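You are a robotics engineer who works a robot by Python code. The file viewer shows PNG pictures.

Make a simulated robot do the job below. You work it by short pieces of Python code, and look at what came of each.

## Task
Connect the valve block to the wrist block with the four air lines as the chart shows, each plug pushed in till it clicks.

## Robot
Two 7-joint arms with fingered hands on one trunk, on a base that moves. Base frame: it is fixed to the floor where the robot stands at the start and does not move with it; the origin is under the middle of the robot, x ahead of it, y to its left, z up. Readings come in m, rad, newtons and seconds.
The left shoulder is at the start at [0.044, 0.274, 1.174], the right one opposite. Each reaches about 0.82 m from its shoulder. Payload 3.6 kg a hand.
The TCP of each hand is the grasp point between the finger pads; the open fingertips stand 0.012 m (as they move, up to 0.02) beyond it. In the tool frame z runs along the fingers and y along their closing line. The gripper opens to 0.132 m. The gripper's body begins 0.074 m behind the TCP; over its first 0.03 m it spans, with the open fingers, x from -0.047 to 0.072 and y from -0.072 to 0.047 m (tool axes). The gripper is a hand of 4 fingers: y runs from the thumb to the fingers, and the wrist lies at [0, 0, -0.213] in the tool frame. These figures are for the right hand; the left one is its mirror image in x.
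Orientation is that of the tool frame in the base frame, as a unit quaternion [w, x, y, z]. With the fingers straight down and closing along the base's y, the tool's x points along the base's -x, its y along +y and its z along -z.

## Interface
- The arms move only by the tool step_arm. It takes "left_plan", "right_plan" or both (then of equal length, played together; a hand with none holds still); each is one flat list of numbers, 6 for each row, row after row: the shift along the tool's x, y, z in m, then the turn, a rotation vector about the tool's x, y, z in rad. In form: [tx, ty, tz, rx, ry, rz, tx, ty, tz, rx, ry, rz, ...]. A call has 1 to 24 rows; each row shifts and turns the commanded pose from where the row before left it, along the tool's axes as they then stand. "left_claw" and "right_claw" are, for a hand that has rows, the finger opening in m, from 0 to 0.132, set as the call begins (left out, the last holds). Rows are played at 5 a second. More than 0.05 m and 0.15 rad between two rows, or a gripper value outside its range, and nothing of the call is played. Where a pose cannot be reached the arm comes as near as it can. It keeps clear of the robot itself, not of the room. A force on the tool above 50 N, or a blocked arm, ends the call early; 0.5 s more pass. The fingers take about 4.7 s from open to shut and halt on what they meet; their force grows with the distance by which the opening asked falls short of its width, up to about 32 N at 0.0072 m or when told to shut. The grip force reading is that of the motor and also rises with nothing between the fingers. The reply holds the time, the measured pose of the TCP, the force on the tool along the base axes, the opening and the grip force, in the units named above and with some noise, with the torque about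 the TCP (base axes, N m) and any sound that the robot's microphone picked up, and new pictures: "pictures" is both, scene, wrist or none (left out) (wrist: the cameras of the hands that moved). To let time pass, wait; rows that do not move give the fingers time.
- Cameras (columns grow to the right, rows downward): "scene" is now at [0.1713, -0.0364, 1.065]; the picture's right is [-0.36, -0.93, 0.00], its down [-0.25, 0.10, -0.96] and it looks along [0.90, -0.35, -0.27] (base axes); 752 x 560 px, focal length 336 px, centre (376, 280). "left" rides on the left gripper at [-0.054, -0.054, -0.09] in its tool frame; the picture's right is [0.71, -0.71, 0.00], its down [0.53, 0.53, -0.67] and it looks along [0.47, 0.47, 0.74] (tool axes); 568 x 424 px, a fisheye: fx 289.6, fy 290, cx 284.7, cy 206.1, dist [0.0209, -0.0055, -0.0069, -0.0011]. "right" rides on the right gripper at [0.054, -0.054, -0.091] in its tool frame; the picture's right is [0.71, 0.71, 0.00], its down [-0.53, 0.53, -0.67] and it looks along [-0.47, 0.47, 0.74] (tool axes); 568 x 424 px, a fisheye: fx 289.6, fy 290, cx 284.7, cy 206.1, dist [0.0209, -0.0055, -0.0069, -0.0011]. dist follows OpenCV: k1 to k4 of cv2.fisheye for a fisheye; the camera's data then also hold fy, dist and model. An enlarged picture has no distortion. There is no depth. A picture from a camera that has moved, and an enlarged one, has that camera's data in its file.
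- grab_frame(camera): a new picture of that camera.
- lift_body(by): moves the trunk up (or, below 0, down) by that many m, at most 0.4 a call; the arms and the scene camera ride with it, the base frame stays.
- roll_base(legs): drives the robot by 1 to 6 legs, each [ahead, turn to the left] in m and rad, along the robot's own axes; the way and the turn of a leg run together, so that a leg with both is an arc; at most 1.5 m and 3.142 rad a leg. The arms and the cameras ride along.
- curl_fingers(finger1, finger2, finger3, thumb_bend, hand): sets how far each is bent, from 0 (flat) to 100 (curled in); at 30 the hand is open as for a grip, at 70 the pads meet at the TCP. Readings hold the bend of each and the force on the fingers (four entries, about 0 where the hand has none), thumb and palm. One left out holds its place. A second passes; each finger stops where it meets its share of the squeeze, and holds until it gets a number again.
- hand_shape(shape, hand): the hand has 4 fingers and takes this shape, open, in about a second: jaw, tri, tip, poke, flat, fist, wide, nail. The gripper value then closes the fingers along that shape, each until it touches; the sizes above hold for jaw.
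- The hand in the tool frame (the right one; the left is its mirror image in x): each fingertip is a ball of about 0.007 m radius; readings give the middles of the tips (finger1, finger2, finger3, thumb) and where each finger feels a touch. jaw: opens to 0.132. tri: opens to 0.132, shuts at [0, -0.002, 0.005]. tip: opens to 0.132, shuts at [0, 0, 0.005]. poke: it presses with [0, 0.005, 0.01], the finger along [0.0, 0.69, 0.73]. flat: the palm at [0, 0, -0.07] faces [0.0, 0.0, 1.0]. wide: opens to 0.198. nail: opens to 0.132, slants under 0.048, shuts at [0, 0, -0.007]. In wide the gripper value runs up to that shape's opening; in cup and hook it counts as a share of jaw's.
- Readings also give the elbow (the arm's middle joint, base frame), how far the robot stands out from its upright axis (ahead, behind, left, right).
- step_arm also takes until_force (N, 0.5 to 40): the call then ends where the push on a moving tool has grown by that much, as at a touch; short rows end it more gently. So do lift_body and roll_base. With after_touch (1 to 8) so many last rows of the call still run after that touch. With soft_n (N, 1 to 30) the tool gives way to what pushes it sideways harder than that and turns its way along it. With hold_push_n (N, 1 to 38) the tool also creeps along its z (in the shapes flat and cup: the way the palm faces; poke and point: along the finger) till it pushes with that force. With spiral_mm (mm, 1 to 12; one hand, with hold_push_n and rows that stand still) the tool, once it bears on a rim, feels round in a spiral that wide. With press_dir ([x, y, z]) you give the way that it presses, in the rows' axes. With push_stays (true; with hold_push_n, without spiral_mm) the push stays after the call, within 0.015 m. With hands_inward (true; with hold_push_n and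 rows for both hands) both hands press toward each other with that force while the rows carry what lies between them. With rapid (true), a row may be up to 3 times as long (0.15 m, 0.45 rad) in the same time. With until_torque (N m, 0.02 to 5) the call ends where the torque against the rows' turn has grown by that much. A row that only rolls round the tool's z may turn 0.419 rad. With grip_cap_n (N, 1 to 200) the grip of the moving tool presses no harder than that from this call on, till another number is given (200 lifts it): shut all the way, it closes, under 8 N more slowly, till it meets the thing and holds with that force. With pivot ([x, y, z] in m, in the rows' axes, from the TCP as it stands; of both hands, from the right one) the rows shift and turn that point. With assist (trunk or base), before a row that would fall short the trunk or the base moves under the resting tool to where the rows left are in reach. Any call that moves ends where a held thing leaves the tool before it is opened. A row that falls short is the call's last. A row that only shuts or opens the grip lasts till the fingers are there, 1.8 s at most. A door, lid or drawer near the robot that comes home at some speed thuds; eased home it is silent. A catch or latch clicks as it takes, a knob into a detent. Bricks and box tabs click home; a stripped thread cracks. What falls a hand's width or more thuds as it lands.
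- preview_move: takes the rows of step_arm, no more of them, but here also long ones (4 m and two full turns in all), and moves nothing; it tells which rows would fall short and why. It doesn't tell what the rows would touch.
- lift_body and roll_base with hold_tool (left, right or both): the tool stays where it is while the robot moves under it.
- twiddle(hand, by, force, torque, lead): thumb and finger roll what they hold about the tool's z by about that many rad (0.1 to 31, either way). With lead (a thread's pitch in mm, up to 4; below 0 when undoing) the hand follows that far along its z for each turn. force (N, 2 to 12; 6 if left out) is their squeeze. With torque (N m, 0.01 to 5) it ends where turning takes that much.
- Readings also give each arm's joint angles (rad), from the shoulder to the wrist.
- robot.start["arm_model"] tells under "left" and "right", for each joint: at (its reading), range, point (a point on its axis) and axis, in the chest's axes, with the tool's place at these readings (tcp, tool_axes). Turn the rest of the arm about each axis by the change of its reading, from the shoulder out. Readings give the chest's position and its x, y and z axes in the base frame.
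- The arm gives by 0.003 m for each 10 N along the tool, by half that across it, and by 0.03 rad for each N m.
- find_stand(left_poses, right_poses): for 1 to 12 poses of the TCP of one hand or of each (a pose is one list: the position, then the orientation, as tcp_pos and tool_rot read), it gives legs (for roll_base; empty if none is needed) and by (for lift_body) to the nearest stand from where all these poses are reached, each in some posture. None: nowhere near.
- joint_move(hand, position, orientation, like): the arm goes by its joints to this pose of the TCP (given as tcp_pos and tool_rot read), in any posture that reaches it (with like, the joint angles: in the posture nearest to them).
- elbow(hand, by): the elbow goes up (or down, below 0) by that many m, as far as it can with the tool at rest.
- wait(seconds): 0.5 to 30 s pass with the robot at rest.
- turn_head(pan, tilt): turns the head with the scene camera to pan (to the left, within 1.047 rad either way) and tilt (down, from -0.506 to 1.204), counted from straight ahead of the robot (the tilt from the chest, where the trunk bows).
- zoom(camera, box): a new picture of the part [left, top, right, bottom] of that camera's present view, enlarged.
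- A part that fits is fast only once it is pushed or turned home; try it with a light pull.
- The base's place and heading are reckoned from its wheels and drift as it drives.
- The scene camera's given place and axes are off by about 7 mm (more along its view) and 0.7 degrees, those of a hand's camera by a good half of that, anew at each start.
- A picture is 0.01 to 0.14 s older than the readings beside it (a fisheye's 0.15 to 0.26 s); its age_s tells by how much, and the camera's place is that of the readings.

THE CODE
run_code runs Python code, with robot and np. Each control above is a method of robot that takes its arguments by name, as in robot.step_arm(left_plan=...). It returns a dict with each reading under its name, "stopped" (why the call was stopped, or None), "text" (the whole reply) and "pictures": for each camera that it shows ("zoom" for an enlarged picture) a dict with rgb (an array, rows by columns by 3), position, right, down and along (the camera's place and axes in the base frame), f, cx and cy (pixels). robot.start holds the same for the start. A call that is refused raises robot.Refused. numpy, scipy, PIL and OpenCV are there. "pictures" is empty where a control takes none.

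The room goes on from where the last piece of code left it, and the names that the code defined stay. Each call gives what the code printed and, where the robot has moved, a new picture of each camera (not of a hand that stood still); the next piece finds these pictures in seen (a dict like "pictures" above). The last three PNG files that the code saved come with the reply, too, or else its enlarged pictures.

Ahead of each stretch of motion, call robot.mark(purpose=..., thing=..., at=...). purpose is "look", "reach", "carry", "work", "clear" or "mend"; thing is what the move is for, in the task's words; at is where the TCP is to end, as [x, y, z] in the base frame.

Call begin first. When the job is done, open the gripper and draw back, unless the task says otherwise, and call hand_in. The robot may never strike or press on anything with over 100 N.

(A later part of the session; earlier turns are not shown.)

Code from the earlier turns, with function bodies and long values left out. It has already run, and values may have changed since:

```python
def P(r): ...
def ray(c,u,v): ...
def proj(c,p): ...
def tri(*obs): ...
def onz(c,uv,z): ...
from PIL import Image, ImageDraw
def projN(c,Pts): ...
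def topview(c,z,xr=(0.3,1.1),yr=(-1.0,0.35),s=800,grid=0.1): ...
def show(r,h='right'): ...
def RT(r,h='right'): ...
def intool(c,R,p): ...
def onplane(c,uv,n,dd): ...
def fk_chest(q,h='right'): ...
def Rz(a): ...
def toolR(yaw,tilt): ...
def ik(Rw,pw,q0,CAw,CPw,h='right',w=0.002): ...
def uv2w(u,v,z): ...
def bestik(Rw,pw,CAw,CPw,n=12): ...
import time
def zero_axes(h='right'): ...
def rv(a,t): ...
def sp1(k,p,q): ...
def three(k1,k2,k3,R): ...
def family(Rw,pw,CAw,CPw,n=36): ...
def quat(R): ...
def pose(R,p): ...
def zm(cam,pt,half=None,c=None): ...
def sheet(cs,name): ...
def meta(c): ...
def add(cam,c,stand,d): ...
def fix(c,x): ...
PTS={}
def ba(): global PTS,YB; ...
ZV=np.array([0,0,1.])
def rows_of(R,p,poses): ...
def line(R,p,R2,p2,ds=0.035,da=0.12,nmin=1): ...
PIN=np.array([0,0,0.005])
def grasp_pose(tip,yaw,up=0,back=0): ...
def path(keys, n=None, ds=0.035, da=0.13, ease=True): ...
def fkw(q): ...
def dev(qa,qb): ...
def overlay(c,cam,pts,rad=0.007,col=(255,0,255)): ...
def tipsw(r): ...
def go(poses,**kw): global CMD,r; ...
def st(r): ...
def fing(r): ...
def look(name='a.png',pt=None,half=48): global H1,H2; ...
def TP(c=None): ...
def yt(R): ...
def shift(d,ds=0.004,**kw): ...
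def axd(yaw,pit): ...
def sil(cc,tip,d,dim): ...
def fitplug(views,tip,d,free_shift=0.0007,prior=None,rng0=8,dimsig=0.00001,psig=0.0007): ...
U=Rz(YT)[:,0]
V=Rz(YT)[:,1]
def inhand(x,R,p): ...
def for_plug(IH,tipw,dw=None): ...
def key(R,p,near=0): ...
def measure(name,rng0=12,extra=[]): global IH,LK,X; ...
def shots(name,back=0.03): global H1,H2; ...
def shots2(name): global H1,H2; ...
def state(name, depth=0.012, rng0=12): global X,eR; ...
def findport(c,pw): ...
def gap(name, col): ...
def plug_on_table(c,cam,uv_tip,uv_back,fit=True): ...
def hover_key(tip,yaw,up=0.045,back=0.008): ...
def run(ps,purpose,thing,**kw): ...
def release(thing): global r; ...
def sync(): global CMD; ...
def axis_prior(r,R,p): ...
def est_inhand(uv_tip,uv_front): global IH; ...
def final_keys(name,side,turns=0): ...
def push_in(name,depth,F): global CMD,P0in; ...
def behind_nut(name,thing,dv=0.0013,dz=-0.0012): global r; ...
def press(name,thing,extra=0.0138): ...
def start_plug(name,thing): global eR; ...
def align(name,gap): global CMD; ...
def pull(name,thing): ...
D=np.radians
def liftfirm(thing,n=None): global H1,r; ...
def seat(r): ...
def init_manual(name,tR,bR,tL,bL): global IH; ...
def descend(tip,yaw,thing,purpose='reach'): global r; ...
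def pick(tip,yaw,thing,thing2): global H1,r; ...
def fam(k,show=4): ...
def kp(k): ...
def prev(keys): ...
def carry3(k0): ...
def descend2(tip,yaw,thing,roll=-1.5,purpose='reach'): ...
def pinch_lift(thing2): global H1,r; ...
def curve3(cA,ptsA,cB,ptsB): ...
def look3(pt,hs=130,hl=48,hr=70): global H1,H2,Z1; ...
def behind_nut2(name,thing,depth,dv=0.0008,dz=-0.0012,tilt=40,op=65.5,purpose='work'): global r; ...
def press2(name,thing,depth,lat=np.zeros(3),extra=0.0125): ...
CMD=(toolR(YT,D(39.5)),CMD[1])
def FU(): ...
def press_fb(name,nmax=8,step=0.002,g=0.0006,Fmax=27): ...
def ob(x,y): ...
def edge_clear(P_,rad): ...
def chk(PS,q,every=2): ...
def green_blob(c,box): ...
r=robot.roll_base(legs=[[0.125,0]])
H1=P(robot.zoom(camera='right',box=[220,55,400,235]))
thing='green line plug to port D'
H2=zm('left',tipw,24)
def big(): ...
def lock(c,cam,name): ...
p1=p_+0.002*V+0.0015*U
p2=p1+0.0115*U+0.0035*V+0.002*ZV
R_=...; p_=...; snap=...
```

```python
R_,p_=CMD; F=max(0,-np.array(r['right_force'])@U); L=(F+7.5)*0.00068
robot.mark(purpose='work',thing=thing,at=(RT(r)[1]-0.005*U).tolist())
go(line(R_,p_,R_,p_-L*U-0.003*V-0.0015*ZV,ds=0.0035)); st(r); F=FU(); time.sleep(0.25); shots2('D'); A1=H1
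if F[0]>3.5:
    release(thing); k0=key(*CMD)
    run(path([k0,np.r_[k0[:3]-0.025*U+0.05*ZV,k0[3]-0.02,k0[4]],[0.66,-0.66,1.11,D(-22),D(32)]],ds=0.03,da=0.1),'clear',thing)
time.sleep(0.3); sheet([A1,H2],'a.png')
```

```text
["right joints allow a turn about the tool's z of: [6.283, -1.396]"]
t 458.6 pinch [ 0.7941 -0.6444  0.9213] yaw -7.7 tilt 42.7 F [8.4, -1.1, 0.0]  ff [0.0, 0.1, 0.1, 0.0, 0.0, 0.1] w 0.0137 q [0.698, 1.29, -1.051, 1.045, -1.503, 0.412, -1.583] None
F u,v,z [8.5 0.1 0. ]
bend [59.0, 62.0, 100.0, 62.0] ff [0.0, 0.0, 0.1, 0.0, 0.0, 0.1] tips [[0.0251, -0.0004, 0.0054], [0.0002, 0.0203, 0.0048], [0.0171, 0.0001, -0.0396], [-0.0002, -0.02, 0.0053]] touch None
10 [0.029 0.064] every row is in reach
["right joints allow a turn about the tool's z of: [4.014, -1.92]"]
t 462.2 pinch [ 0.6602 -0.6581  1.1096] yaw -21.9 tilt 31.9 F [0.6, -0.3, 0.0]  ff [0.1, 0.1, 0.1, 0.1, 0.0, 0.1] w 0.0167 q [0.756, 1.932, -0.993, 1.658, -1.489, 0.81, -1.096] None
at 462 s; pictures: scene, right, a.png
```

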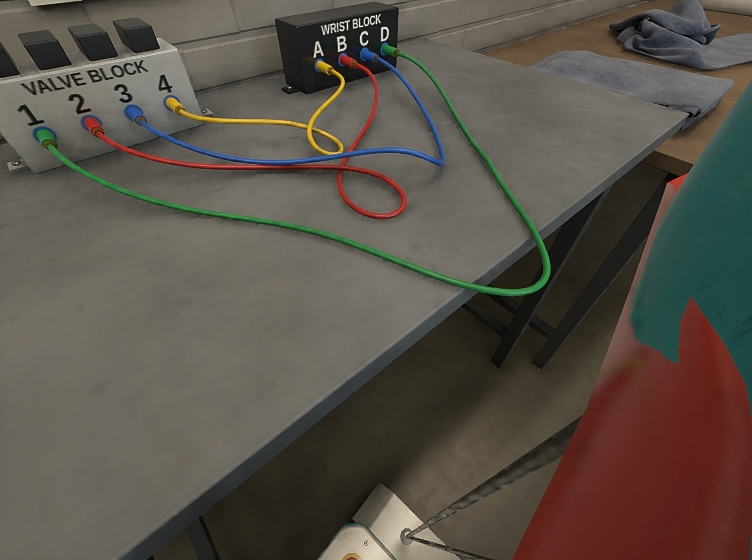

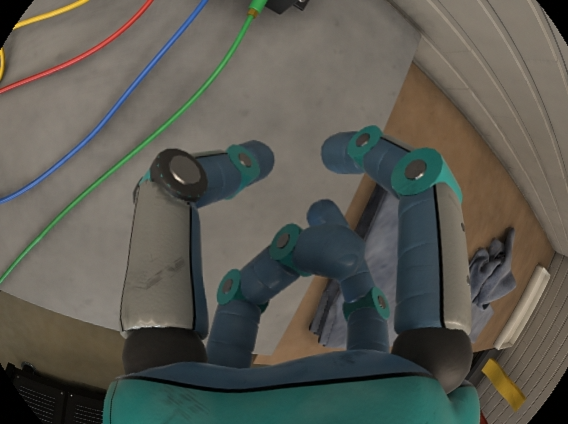

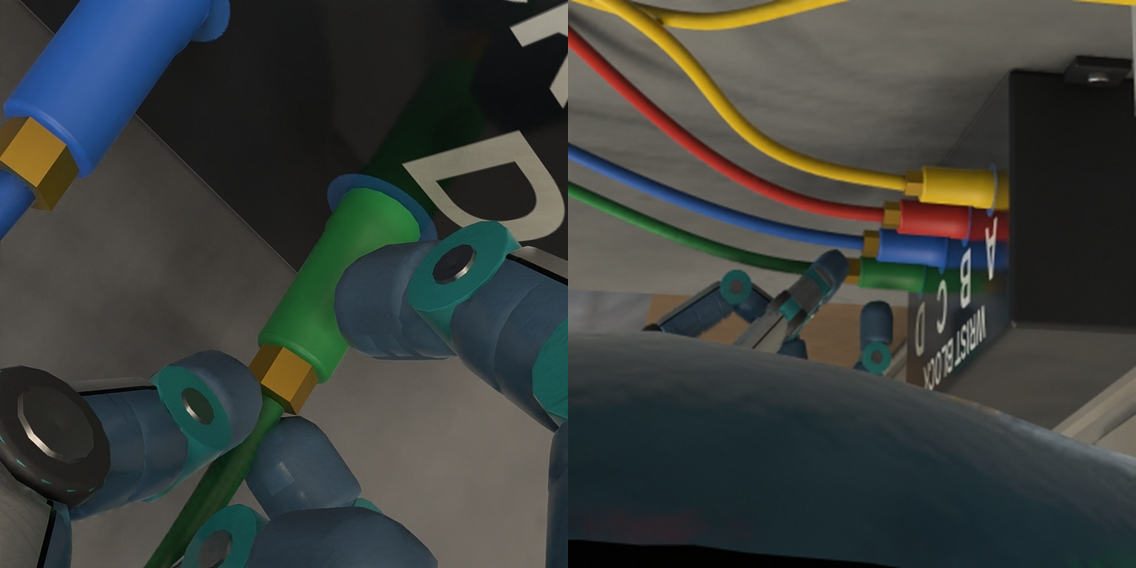

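```python
r=robot.hand_shape(shape='jaw',hand='right'); fing(r); print(r['right_width'],r['left_width'])
robot.mark(purpose='look',thing='chart and the four air lines',at=CMD[1].tolist())
rr=robot.turn_head(pan=-0.5,tilt=0.3); time.sleep(0.3)
A=zm('left',(PTS['2']+PTS['3'])/2-0.02*U,34); B=zm('left',(PTS['B']+PTS['C'])/2-0.02*U,24)
sheet([Image.fromarray(A['rgb']).rotate(180),Image.fromarray(B['rgb']).rotate(180)],'a.png')
Z1=P(robot.zoom(camera='scene',box=[140,110,600,452])); sheet([Z1],'b.png')
```

```text
bend [34.0, 33.0, 34.0, 34.0] ff [0.0, 0.1, 0.0, 0.0, 0.0, 0.0] tips [[0.0658, -0.0003, 0.006], [-0.0002, 0.0672, 0.0058], [-0.0647, -0.0004, 0.0061], [0.0006, -0.0682, 0.0063]] touch None
0.1176 0.1317
at 465 s; pictures: scene, right, a.png, b.png
```

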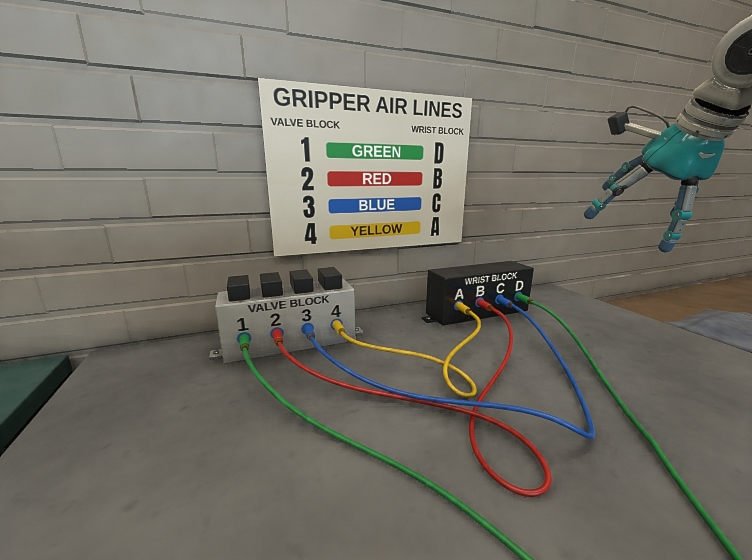

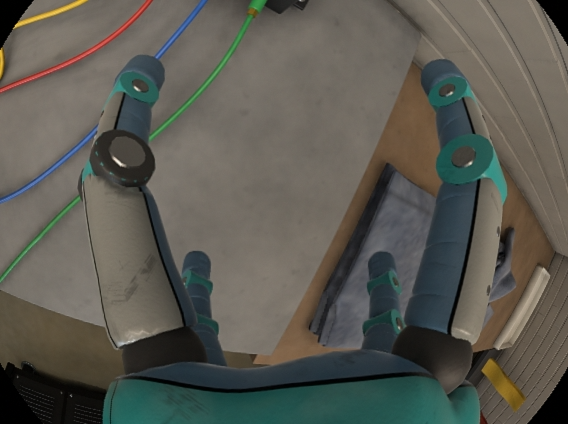

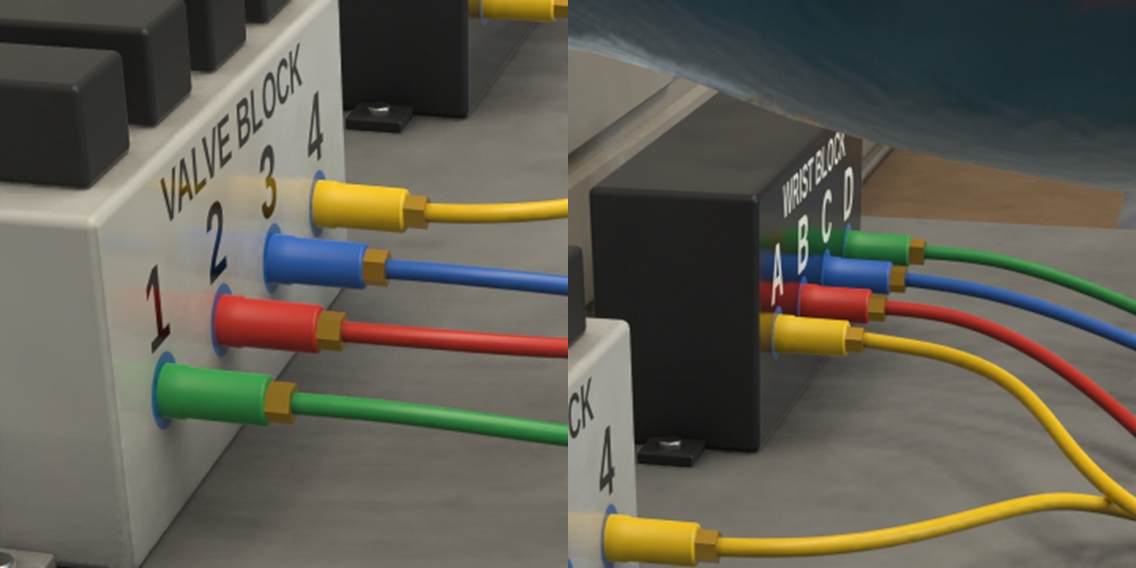

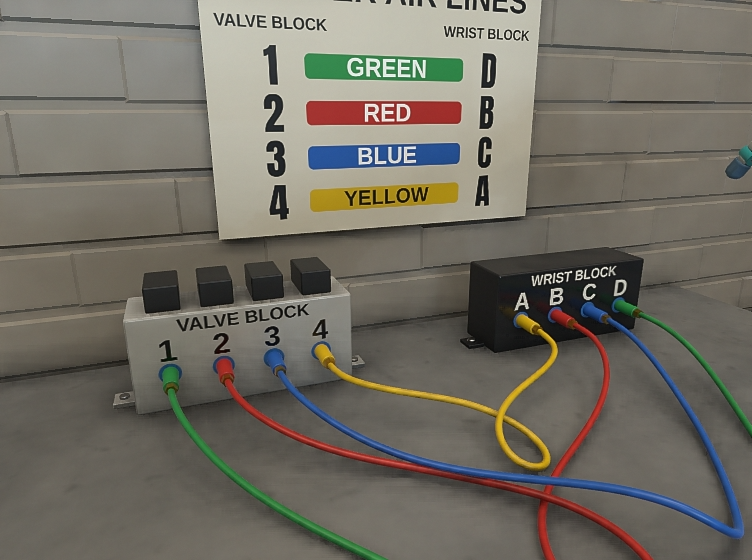

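Request:
hand_in()

```text
Handed in.
```

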